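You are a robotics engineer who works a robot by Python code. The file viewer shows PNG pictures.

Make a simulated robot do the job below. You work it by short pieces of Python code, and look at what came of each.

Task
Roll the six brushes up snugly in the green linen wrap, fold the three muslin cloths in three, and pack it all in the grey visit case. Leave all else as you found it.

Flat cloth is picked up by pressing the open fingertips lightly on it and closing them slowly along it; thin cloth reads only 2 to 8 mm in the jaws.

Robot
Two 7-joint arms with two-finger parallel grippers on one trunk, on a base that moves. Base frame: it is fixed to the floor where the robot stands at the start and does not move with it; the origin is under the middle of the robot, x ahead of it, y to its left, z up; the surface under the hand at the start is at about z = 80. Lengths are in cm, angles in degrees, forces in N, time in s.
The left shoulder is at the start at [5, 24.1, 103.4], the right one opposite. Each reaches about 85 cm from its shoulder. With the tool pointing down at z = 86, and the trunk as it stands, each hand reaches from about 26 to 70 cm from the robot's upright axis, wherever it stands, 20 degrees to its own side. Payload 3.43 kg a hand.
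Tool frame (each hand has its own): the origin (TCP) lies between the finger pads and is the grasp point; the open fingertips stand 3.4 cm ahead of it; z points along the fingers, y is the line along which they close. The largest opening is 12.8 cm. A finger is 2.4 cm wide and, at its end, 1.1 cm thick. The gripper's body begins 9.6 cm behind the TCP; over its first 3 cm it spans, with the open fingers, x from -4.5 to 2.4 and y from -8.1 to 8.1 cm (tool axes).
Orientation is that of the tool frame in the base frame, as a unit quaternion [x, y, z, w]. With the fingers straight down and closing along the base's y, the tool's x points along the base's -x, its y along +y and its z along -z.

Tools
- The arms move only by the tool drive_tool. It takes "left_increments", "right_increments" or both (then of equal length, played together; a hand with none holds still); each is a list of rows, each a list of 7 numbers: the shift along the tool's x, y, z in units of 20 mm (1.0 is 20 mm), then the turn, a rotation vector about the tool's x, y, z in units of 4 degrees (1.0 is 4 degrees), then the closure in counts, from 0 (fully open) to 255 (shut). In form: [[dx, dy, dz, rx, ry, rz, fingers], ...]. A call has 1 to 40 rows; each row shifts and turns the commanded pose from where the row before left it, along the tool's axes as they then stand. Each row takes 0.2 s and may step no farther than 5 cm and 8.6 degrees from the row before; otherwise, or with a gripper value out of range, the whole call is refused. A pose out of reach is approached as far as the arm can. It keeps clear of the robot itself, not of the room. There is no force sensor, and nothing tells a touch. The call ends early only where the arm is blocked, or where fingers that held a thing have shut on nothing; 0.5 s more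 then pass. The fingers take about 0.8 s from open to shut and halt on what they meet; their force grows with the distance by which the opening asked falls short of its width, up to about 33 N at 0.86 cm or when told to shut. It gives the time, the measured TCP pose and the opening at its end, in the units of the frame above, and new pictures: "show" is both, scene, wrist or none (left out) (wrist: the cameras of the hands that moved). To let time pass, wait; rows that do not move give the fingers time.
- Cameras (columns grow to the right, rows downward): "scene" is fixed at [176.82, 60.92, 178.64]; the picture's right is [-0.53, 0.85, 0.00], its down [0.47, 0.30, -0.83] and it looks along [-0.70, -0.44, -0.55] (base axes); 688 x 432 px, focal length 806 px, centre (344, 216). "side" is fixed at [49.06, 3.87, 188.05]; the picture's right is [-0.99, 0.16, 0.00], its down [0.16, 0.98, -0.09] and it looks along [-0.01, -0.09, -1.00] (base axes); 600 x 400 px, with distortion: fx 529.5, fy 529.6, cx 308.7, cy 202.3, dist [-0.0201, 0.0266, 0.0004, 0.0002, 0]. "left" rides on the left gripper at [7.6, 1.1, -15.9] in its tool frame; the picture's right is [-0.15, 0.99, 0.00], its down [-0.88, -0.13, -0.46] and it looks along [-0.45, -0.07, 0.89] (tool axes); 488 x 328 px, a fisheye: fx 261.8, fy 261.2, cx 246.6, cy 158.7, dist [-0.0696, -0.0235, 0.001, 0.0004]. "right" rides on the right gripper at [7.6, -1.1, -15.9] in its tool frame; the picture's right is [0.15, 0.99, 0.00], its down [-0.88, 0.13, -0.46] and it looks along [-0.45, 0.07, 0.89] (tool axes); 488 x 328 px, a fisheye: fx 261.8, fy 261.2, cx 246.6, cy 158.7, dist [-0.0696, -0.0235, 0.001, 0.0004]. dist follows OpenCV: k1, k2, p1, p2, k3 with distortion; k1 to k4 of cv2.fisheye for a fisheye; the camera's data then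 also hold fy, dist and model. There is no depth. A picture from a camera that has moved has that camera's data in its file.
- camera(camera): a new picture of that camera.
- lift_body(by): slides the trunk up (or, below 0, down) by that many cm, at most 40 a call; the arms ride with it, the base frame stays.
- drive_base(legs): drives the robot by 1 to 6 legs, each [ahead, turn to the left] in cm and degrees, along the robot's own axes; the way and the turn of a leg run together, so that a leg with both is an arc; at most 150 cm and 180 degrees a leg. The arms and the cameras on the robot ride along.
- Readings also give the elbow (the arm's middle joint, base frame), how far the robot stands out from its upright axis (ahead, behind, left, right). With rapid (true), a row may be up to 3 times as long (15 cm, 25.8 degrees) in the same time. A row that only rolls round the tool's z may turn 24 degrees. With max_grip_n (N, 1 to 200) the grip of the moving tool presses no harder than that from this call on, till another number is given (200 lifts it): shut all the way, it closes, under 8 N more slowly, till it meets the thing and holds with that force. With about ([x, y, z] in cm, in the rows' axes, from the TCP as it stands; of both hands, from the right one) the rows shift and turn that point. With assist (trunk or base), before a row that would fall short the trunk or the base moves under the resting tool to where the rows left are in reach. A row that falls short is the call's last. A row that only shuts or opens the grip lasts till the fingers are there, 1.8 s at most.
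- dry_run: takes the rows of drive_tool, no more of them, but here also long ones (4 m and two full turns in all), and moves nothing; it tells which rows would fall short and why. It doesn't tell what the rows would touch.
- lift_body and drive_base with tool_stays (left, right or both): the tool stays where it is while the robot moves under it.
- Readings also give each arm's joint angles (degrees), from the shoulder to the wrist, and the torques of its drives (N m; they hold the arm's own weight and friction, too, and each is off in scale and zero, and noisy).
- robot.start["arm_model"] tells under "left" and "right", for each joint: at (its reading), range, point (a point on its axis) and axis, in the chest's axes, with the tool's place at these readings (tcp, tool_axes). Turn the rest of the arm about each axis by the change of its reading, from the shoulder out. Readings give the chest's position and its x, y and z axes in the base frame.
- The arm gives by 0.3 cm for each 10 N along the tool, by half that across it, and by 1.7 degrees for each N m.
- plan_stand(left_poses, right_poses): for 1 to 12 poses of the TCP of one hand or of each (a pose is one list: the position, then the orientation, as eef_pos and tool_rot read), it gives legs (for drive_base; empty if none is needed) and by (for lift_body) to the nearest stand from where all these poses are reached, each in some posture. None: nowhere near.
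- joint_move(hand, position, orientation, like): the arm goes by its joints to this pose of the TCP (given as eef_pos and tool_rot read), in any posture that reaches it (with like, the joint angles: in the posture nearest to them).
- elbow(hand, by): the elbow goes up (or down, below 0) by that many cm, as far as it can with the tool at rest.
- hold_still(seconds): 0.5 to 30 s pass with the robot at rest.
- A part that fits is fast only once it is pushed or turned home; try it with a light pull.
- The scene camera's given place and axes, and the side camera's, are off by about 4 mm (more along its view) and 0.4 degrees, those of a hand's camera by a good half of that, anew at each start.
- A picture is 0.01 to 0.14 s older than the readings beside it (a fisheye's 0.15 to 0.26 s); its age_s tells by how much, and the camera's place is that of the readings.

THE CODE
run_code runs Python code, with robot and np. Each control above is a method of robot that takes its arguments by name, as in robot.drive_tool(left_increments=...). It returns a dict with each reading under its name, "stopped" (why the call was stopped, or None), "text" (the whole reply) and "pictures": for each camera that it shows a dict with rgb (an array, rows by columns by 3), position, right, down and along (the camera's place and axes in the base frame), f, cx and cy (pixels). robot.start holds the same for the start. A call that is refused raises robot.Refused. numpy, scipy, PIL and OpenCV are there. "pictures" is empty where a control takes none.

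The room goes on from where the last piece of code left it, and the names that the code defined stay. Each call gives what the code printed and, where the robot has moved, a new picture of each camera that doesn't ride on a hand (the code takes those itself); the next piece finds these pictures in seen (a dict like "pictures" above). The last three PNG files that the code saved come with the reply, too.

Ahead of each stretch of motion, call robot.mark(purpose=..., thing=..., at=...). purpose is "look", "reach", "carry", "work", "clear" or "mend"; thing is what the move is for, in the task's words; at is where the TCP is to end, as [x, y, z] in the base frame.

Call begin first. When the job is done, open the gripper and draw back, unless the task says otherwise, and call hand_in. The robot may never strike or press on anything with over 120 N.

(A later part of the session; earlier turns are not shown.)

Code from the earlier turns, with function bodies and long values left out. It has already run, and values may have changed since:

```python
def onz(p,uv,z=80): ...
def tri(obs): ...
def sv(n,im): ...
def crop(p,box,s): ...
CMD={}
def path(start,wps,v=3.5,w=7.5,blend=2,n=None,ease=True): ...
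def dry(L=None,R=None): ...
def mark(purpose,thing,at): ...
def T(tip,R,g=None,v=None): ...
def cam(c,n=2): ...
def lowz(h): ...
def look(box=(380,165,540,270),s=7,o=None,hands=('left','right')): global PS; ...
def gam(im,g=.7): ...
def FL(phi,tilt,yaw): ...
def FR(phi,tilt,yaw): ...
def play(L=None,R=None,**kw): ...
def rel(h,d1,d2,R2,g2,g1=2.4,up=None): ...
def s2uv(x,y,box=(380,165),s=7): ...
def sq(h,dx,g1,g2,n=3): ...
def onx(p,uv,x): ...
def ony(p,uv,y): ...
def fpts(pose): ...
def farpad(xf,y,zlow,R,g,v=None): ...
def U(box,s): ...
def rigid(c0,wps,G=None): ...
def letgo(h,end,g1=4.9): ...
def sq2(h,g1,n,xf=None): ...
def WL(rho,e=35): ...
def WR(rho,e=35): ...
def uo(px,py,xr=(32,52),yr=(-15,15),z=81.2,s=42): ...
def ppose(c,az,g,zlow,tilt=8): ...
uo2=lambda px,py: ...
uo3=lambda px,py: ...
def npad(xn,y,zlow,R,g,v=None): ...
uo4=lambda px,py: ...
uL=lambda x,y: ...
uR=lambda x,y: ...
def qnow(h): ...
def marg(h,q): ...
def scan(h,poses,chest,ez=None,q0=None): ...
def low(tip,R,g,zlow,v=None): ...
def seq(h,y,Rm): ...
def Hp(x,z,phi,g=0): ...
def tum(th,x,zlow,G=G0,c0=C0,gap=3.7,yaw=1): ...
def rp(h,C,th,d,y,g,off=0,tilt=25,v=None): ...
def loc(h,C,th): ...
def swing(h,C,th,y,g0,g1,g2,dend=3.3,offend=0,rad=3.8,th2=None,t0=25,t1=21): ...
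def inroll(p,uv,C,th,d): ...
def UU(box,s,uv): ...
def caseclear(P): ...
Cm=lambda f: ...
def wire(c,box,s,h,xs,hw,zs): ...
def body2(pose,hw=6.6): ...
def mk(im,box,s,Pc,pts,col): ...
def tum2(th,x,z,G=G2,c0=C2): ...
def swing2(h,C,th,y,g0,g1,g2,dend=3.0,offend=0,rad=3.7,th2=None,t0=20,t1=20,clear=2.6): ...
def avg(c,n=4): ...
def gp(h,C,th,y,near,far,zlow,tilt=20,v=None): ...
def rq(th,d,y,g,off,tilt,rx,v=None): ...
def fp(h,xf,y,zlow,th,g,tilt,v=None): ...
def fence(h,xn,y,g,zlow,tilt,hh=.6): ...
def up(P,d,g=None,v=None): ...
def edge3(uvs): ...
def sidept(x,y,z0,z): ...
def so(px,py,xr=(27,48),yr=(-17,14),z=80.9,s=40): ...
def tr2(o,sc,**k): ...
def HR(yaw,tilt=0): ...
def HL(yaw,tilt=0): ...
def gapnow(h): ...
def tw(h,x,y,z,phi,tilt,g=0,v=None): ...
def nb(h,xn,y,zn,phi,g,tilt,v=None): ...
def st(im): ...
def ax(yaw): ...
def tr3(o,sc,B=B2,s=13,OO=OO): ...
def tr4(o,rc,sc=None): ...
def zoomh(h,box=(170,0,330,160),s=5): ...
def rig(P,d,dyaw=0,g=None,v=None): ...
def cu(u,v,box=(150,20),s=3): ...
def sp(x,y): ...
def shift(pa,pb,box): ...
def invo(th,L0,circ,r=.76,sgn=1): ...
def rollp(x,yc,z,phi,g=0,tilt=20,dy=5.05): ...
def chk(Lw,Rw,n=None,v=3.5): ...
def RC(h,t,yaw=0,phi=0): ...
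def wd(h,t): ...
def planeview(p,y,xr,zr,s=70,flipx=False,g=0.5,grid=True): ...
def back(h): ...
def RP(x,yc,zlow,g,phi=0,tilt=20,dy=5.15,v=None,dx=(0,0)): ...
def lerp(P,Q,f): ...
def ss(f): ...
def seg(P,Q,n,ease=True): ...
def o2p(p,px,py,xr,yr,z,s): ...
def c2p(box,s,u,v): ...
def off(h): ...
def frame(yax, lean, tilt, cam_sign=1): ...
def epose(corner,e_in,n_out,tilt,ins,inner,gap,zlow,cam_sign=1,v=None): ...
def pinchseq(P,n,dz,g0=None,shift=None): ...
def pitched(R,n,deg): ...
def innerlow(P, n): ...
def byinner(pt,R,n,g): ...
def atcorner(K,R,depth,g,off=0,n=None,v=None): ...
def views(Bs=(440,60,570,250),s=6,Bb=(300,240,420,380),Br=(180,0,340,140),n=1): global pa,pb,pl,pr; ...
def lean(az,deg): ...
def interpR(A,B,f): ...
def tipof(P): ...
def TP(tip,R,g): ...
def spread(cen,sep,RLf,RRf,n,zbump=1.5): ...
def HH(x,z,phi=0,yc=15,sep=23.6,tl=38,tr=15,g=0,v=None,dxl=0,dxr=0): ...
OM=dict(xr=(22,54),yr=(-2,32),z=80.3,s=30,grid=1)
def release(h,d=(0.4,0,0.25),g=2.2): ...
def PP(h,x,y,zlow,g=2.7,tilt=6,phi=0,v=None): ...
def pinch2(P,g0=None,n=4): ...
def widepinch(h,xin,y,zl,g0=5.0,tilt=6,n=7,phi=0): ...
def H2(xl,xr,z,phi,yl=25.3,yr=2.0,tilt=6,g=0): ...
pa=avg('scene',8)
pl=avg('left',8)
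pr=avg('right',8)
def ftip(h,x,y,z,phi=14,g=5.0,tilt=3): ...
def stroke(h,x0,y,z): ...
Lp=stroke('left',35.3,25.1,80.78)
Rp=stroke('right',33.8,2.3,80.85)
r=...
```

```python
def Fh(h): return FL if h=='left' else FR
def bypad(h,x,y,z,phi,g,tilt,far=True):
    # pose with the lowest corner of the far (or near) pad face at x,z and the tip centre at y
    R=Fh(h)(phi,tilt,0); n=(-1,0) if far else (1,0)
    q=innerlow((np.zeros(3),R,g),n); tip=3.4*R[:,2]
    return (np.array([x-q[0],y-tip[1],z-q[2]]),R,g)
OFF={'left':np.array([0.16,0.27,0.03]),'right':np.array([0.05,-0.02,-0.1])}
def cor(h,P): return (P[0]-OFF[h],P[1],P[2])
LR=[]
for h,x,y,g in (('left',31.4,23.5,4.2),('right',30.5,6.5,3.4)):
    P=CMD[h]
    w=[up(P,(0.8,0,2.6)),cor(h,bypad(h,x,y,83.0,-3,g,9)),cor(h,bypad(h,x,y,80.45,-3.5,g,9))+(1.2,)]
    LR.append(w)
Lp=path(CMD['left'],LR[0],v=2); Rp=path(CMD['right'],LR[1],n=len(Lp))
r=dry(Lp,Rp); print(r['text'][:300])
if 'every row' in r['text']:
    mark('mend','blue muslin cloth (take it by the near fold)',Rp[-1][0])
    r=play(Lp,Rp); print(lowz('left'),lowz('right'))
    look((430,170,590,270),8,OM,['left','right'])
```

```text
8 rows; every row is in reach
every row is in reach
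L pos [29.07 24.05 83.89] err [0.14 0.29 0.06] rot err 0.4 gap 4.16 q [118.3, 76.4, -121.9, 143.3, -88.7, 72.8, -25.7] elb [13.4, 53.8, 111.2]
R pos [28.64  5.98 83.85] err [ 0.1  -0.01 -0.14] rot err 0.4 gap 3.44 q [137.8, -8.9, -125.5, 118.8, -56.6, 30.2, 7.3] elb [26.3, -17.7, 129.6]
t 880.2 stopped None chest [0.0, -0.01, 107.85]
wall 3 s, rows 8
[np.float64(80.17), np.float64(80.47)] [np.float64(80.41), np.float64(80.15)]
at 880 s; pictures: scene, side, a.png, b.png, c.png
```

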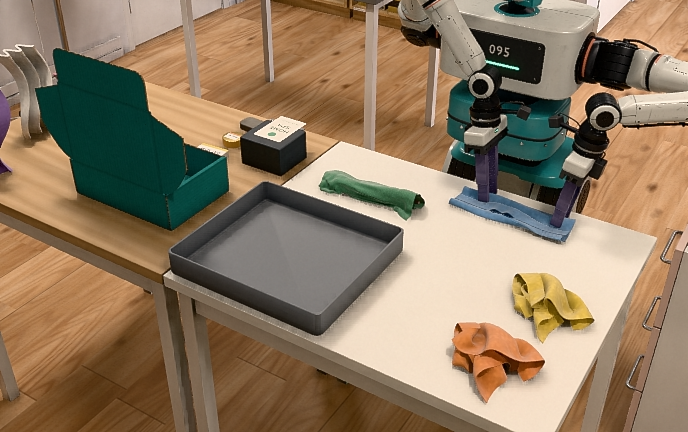

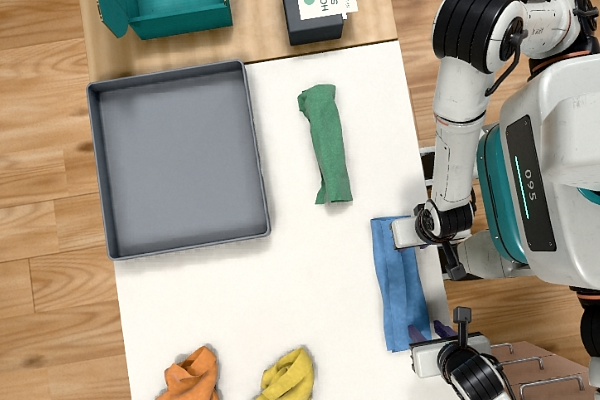

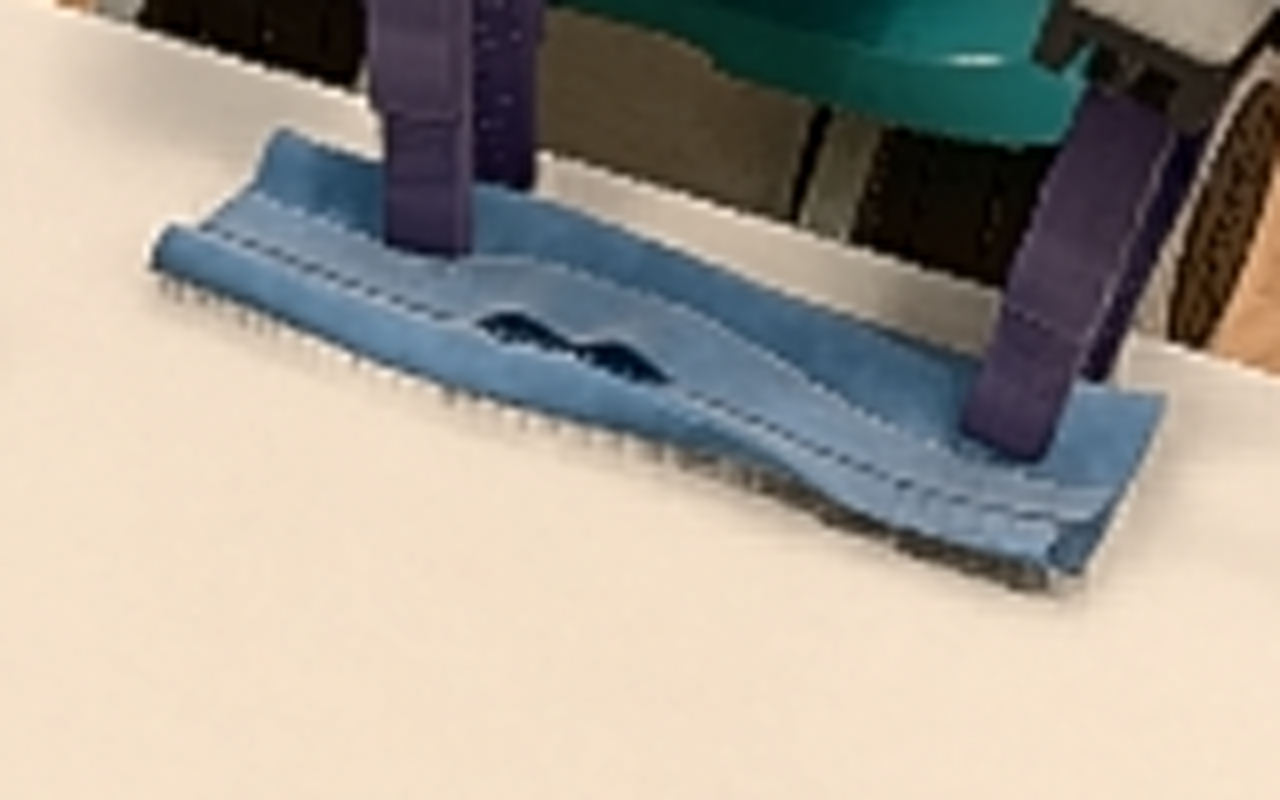

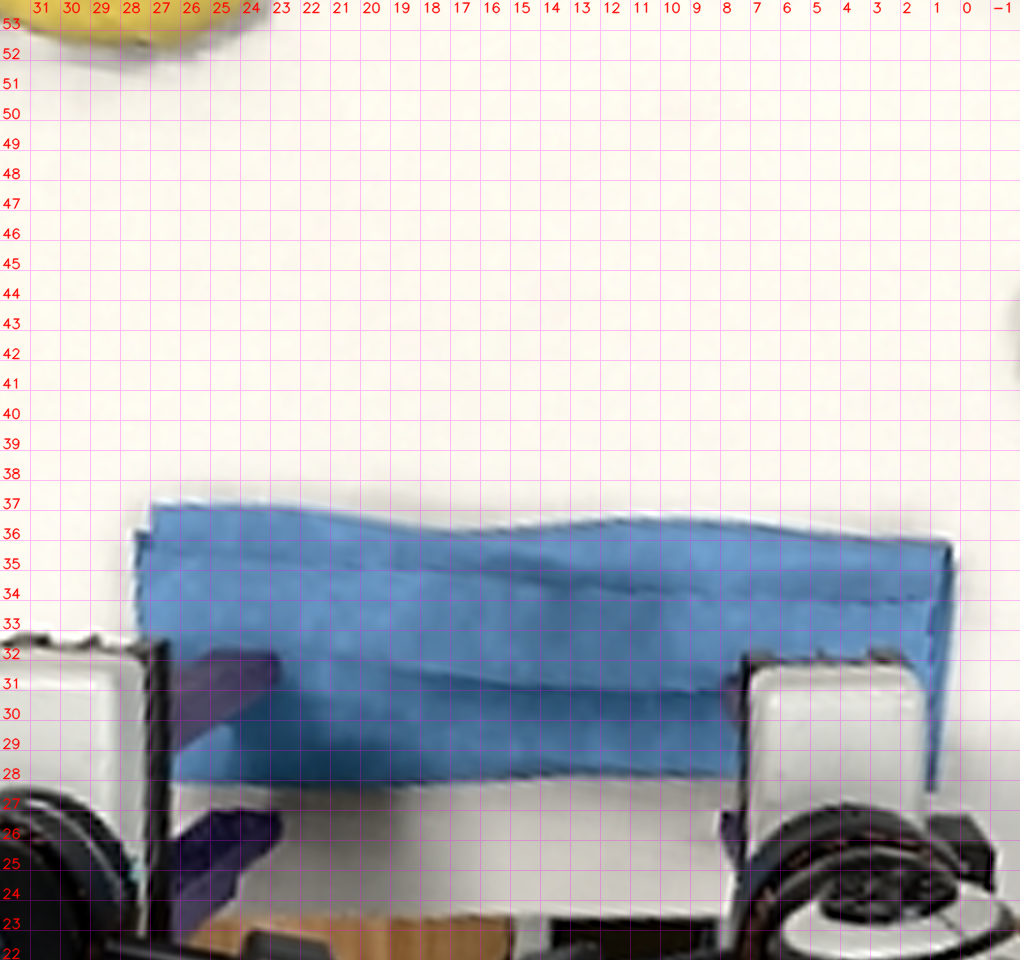

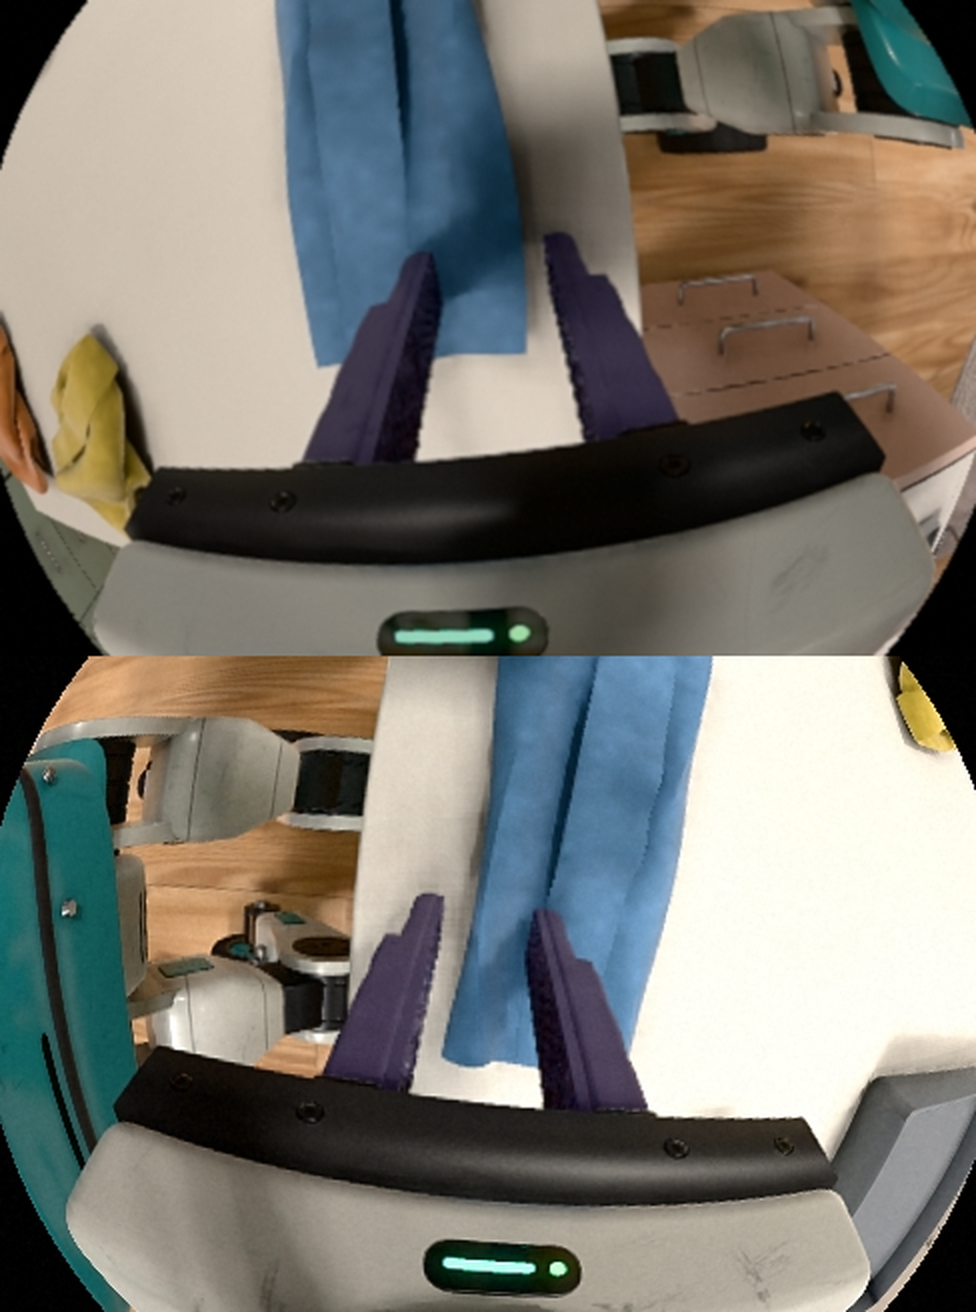

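```python
def looppinch(h,x,y,g0,tilt,z0=80.22,z1=80.15,n=5,p0=-3.5,p1=-6,far=True):
    out=[cor(h,bypad(h,x,y,z0,p0,g0,tilt,far))]
    gs=list(np.linspace(g0,1.3,n+1)[1:])+[0.8,0.45,0.45]
    for i,g in enumerate(gs):
        f=(i+1)/len(gs); p=cor(h,bypad(h,x,y,z0+(z1-z0)*f,p0+(p1-p0)*f,g,tilt,far))
        out.append((p[0],p[1],g if g>=1.29 else 0))
    return out
Lp=looppinch('left',31.4,23.5,4.2,9); Rp=looppinch('right',30.4,6.5,3.4,9)
r=dry(Lp,Rp); print(r['text'][:300])
if 'every row' in r['text']:
    mark('mend','blue muslin cloth (pinch the near fold)',Rp[-1][0])
    r=play(Lp,Rp); print(lowz('left'),lowz('right'))
    look((430,170,590,270),8,OM,['left','right'])
```

```text
9 rows; every row is in reach
every row is in reach
L pos [30.77 24.05 83.74] err [0.12 0.29 0.12] rot err 0.4 gap 1.09 q [117.2, 75.5, -121.4, 141.9, -91.3, 71.2, -25.8] elb [13.9, 53.7, 111.2]
R pos [29.83  6.04 83.75] err [ 0.07  0.05 -0.  ] rot err 0.4 gap 0.21 q [139.2, -10.3, -126.9, 118.5, -58.5, 28.5, 8.7] elb [25.6, -17.0, 129.9]
t 882.3 stopped None chest [-0.01, -0.01, 107.85]
wall 6 s, rows 9
[np.float64(80.05), np.float64(80.27)] [np.float64(80.23), np.float64(80.1)]
at 882 s; pictures: scene, side, a.png, b.png, c.png
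```

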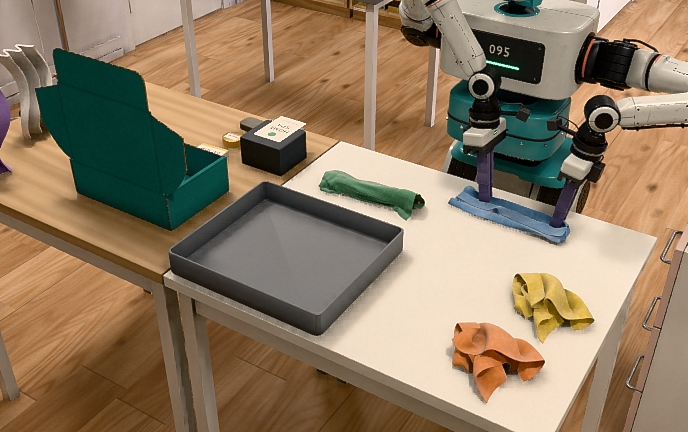

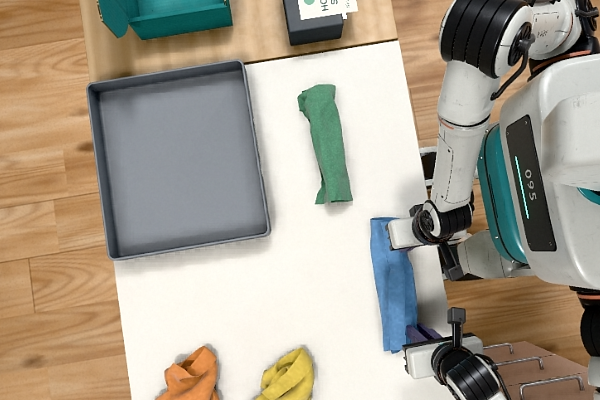

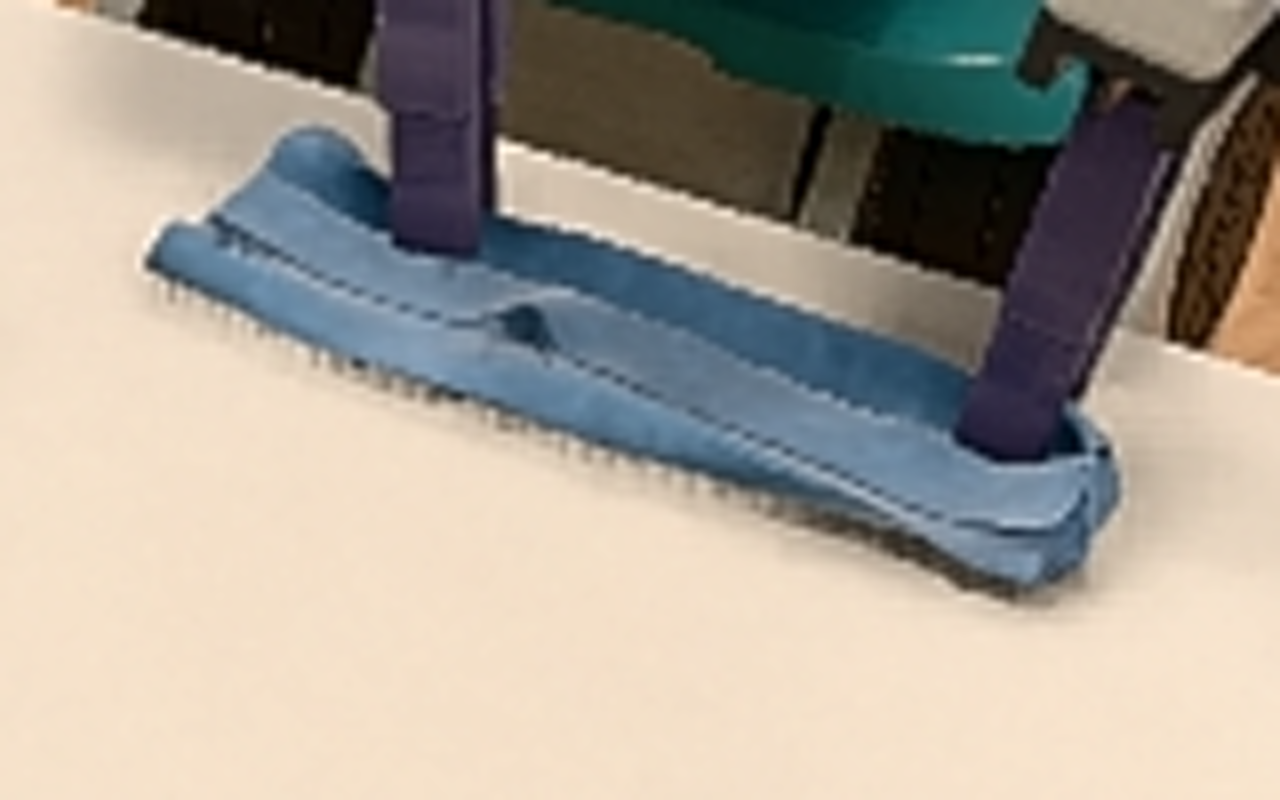

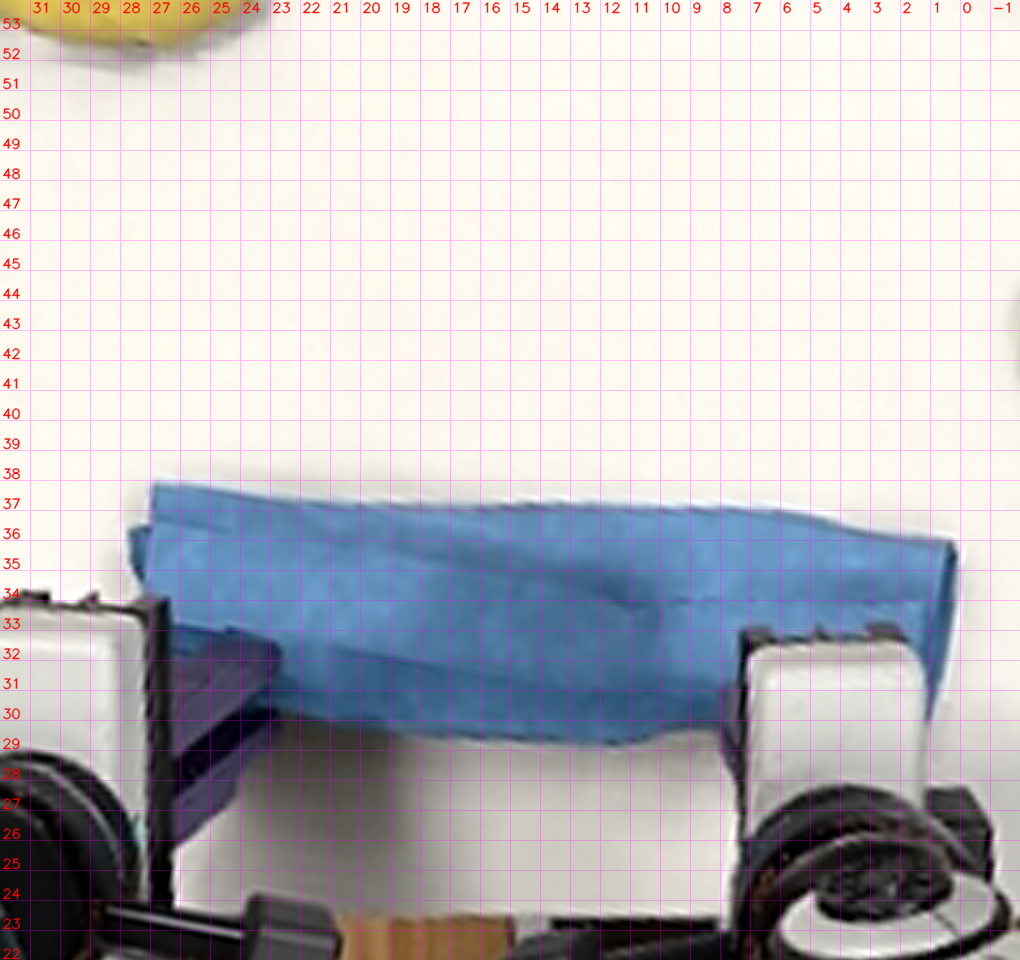

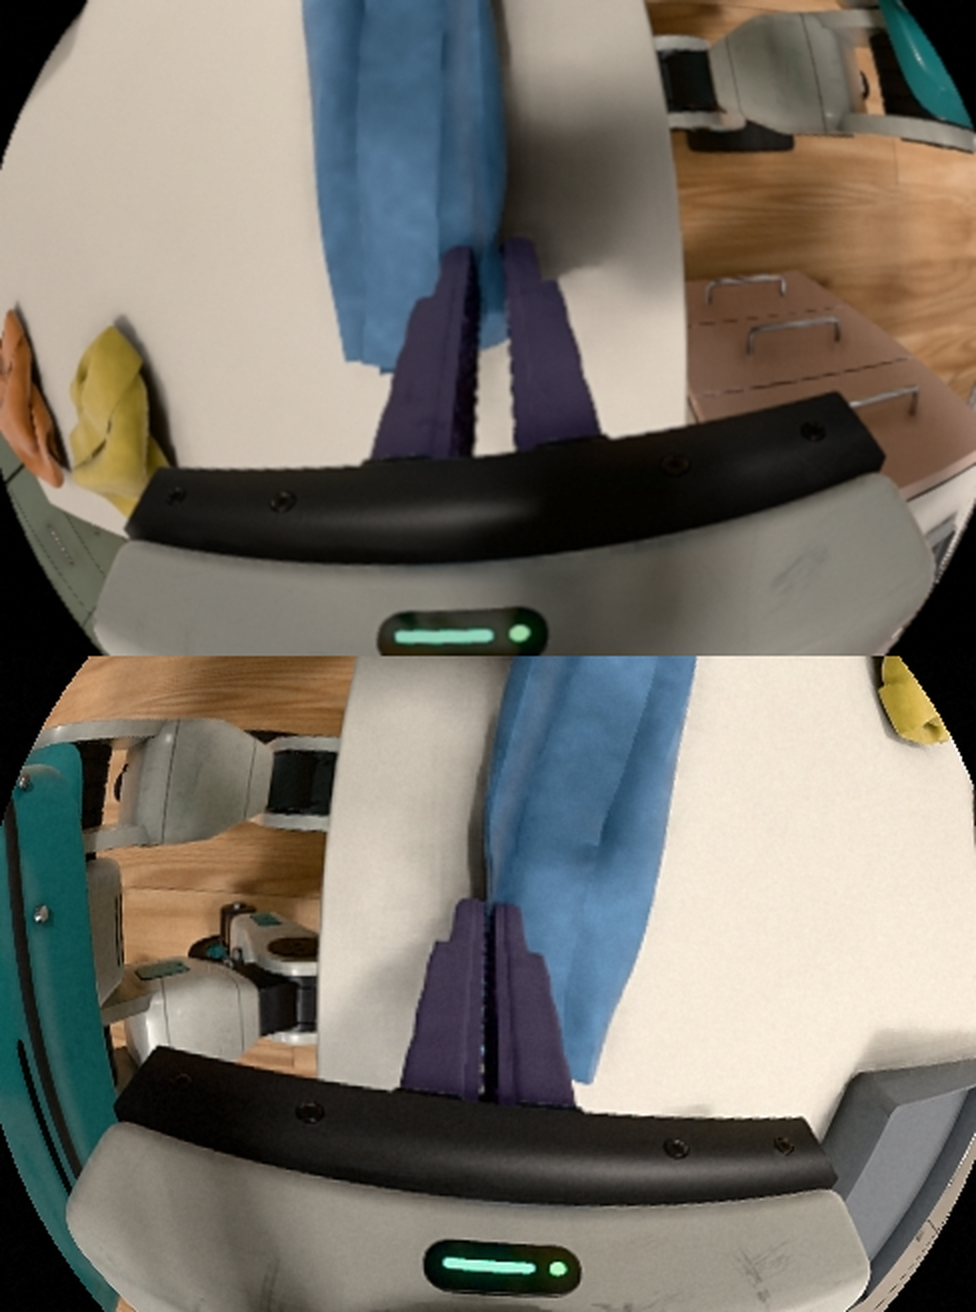

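```python
def H3(x,z,phi=0,dxl=0.5,yl=23.3,yr=6.5,tilt=9,g=0,v=None): return (T((x+dxl,yl,z),FL(phi,tilt,0),g,v),T((x,yr,z),FR(phi,tilt,0),g,v))
W=[H3(30.5,82.2,-4,dxl=0.7),H3(32.0,85.5,0,dxl=0.6)]
Lp=path(CMD['left'],[w[0] for w in W],v=1.5,w=6); Rp=path(CMD['right'],[w[1] for w in W],n=len(Lp))
mark('mend','blue muslin cloth (lift by the fold)',Rp[-1][0])
r=play(Lp,Rp)
look((430,150,590,270),8,OM,['left','right'])
```

```text
L pos [32.76 24.08 88.95] err [0.16 0.25 0.09] rot err 0.5 gap 1.09 q [123.7, 69.4, -117.2, 132.4, -74.2, 78.4, -31.0] elb [16.0, 52.5, 114.0]
R pos [32.1   5.98 88.77] err [ 0.1   0.01 -0.09] rot err 0.2 gap 0.21 q [133.6, 0.4, -120.4, 110.6, -49.4, 45.5, -5.8] elb [28.2, -22.6, 128.5]
t 884.0 stopped None chest [0.01, 0.01, 107.84]
wall 6 s, rows 6
at 884 s; pictures: scene, side, a.png, b.png, c.png
```

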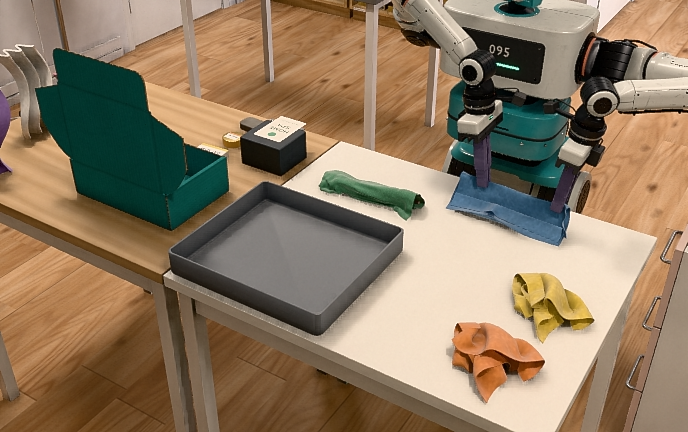

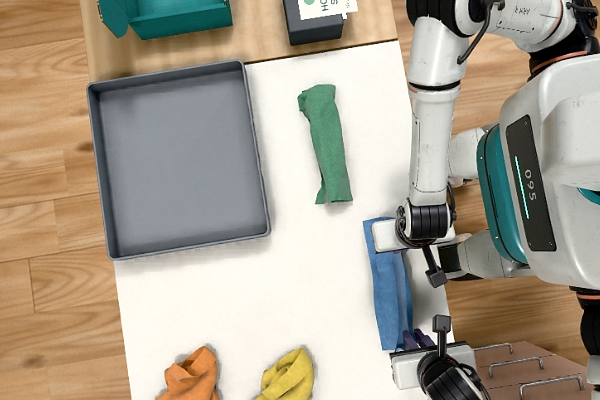

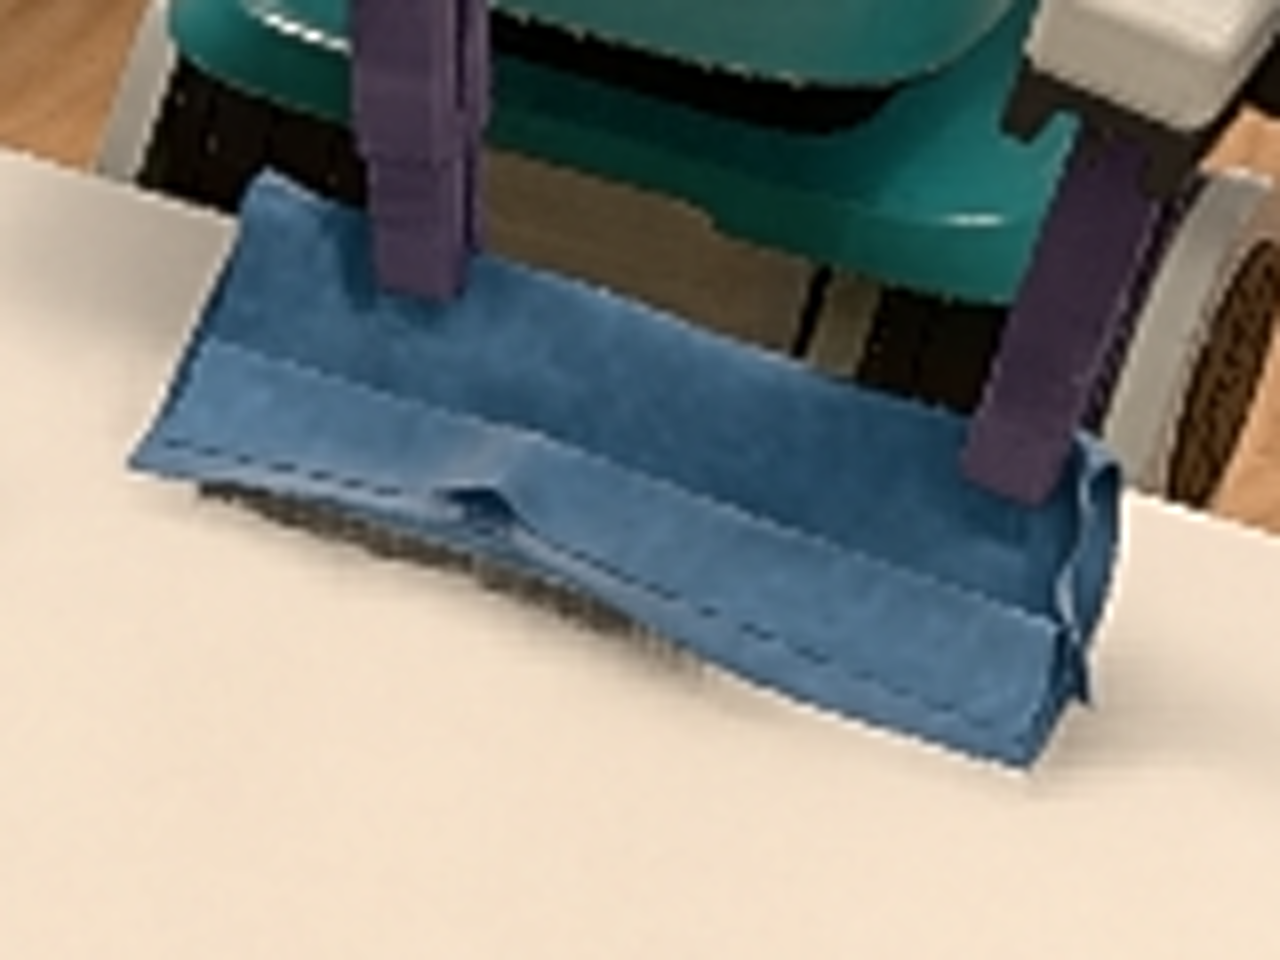

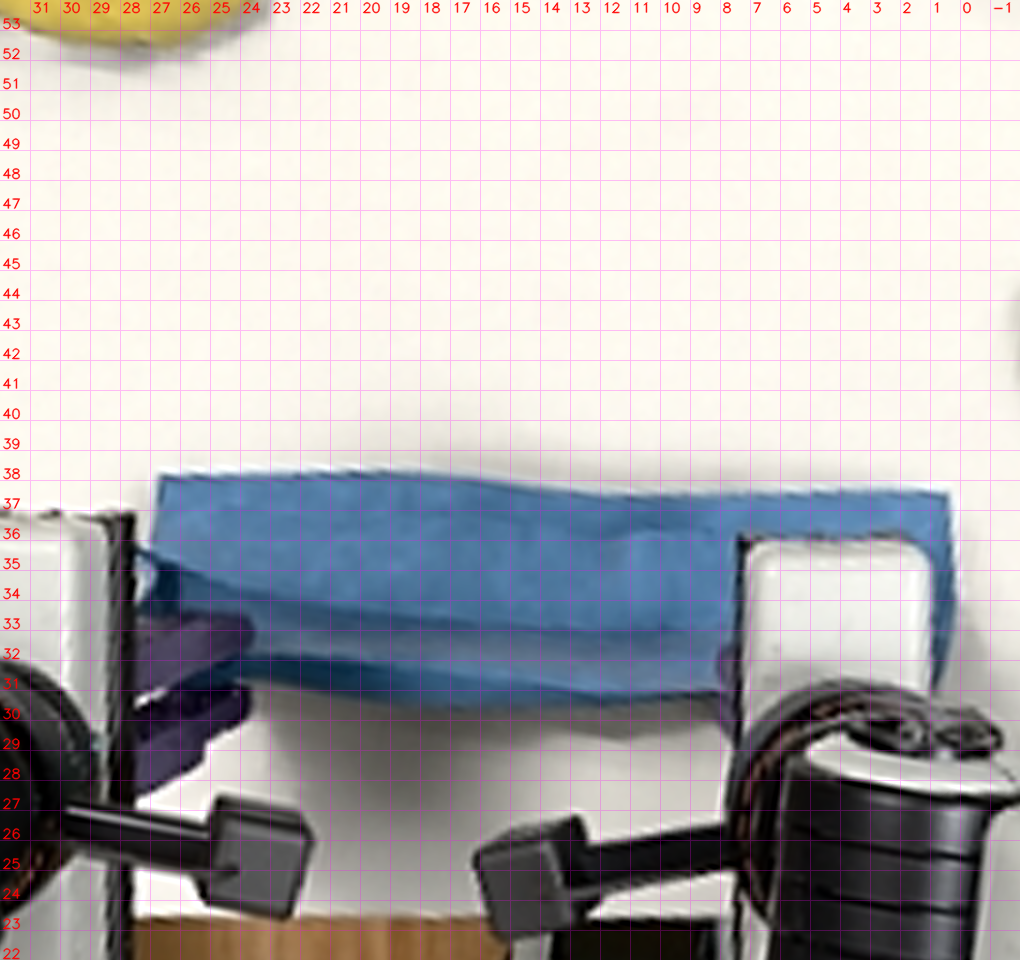

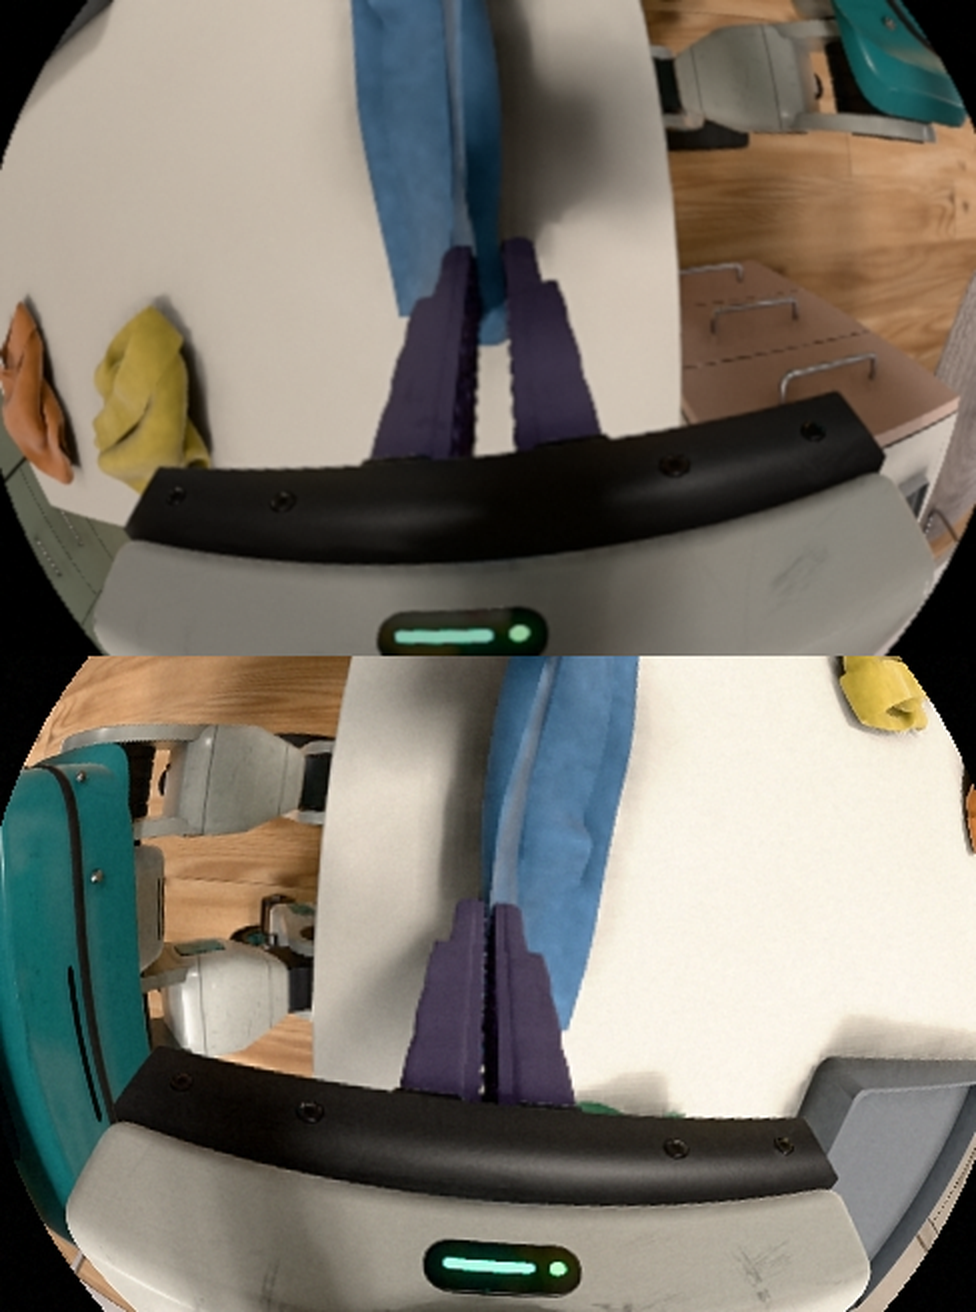

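```python
W=[H3(35.5,90,0,dxl=0.3),H3(37.5,100,0,dxl=0)]
Lp=path(CMD['left'],[w[0] for w in W],v=2.5,w=6); Rp=path(CMD['right'],[w[1] for w in W],n=len(Lp))
mark('mend','blue muslin cloth (lift by the fold)',Rp[-1][0])
r=play(Lp,Rp)
look((430,110,600,270),7,OM,['left','right'])
```

```text
L pos [ 37.66  23.97 103.41] err [0.16 0.14 0.05] rot err 0.5 gap 1.09 q [134.3, 58.3, -107.5, 111.0, -56.2, 94.4, -37.5] elb [18.3, 49.5, 119.9]
R pos [ 37.57   5.95 103.33] err [ 0.07 -0.02 -0.03] rot err 0.2 gap 0.21 q [137.9, 5.8, -111.0, 90.2, -38.5, 71.5, -20.0] elb [26.3, -25.4, 130.4]
t 886.3 stopped None chest [-0.0, -0.01, 107.82]
wall 6 s, rows 9
at 887 s; pictures: scene, side, a.png, b.png, c.png
```

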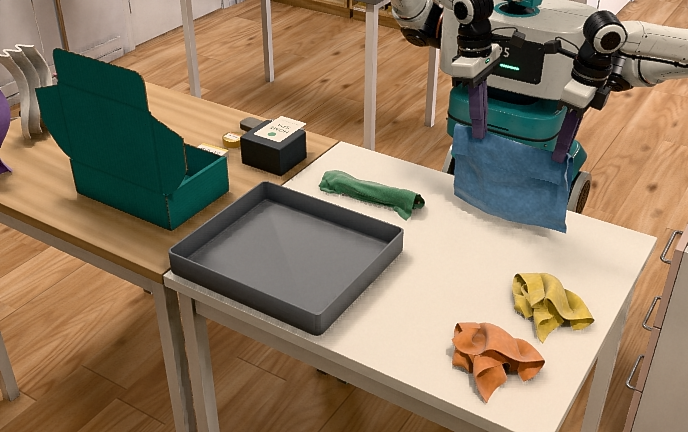

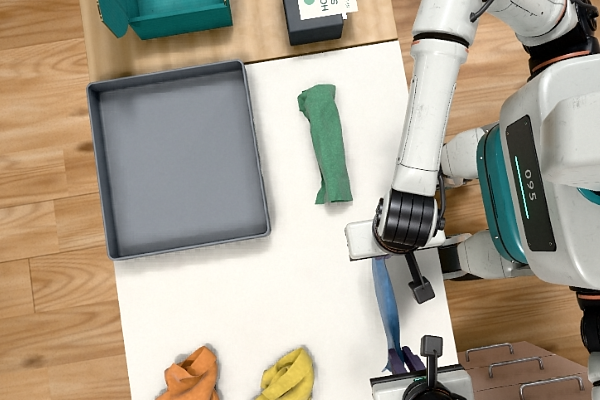

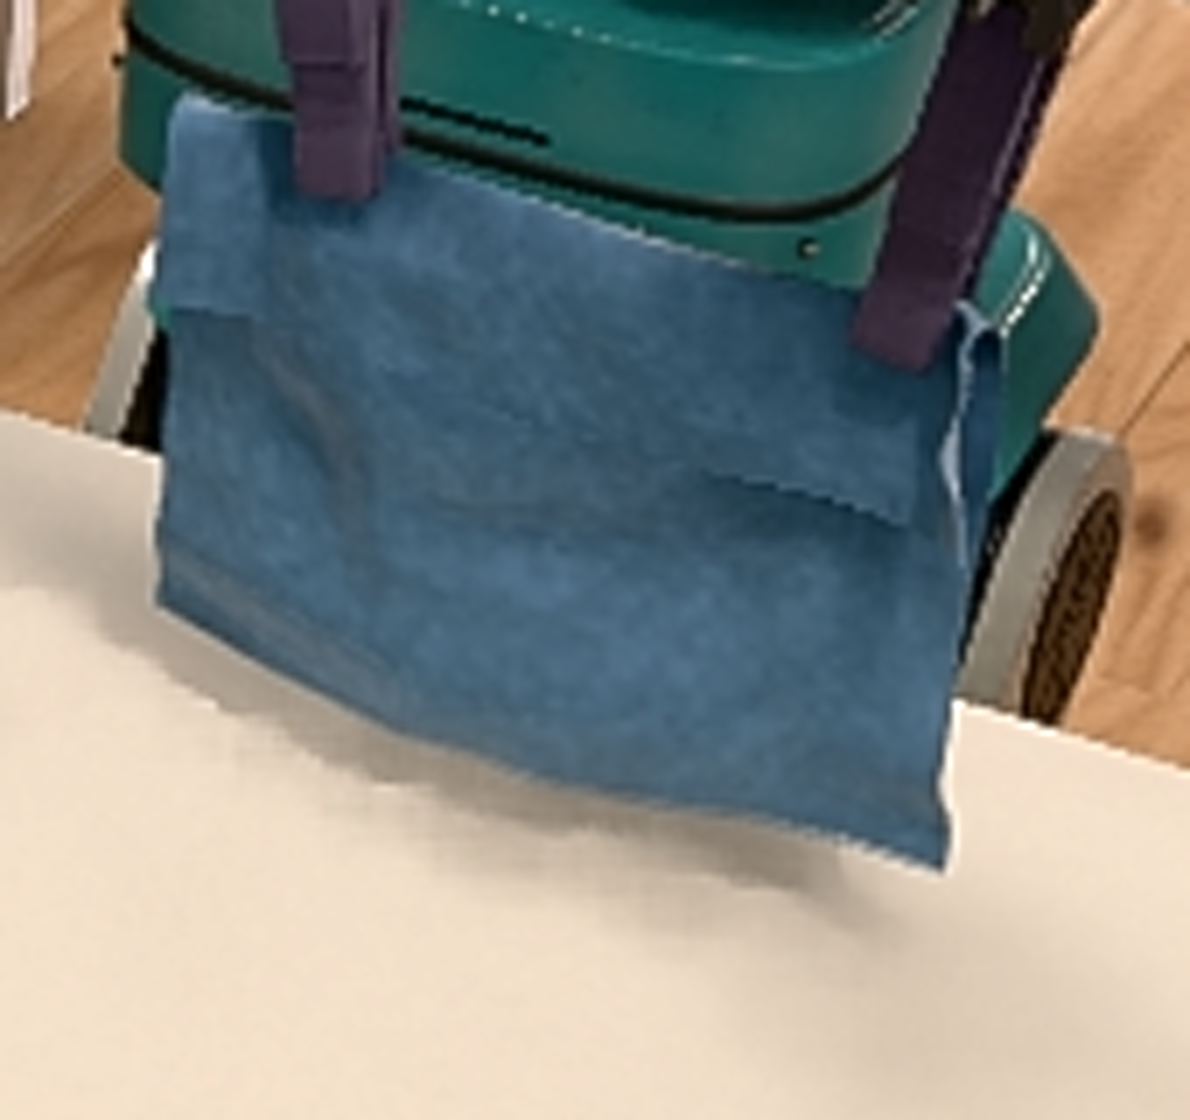

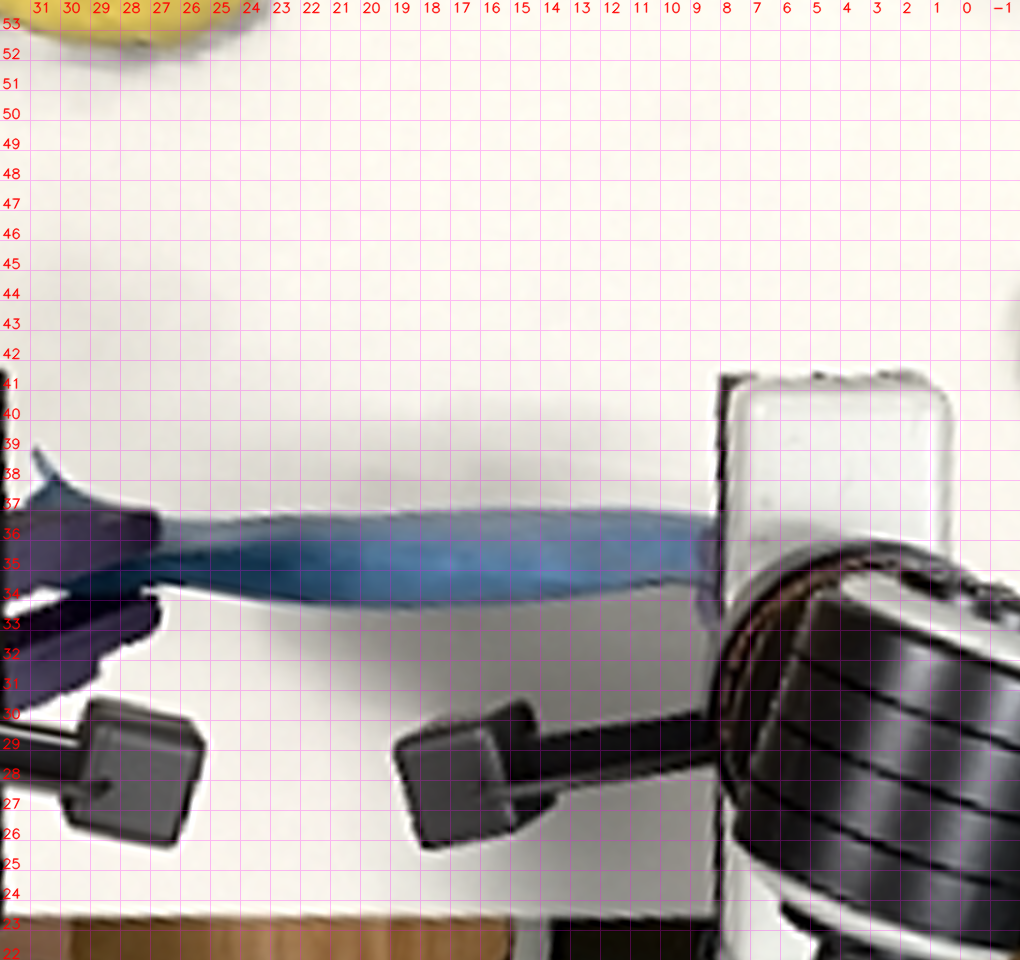

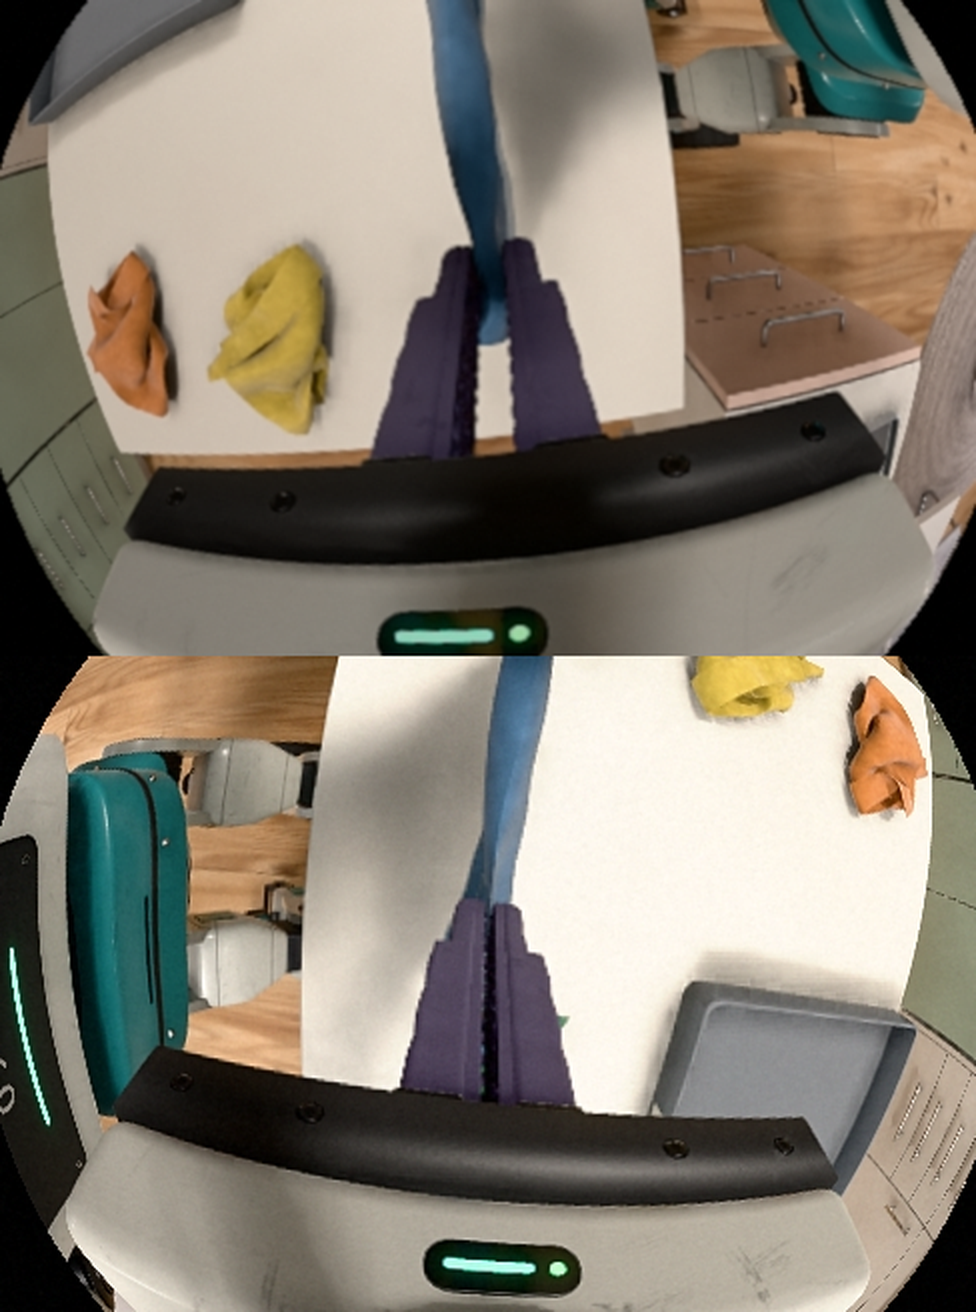

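```python
pa=cam('scene',2); Bs=(430,110,600,270)
sv('a.png',gam(crop(pa,Bs,7),0.8))
for nm,uv in dict(BR=(157,603),BL=(945,872),Bmid=(560,790),TR=(190,97),TL=(975,305),flapR=(160,310),flapL=(905,528),flapL2=(965,560)).items():
    print(nm,[np.round(onx(pa,c2p(Bs,7,*uv),x),1) for x in (36,37.5,39)])
pb=cam('side',2); sv('b.png',crop(pb,(360,240,430,390),7))
```

```text
BR [array([36. ,  1.1, 82.8]), array([37.5,  1.7, 83.8]), array([39. ,  2.4, 84.8])]
BL [array([36. , 27.1, 82.1]), array([37.5, 27.5, 83.1]), array([39. , 27.8, 84.1])]
Bmid [array([36. , 15. , 80.7]), array([37.5, 15.5, 81.7]), array([39. , 16. , 82.7])]
TR [array([ 36. ,   0.7, 100.7]), array([ 37.5,   1.3, 101.5]), array([ 39. ,   1.9, 102.3])]
TL [array([ 36. ,  25. , 100.8]), array([ 37.5,  25.4, 101.6]), array([ 39. ,  25.7, 102.4])]
flapR [array([36. ,  0.3, 93.2]), array([37.5,  1. , 94.1]), array([39. ,  1.6, 95. ])]
flapL [array([36. , 24.1, 93.1]), array([37.5, 24.5, 94. ]), array([39. , 24.9, 95. ])]
flapL2 [array([36. , 26. , 92.7]), array([37.5, 26.4, 93.6]), array([39. , 26.7, 94.5])]
at 889 s; pictures: a.png, b.png
```

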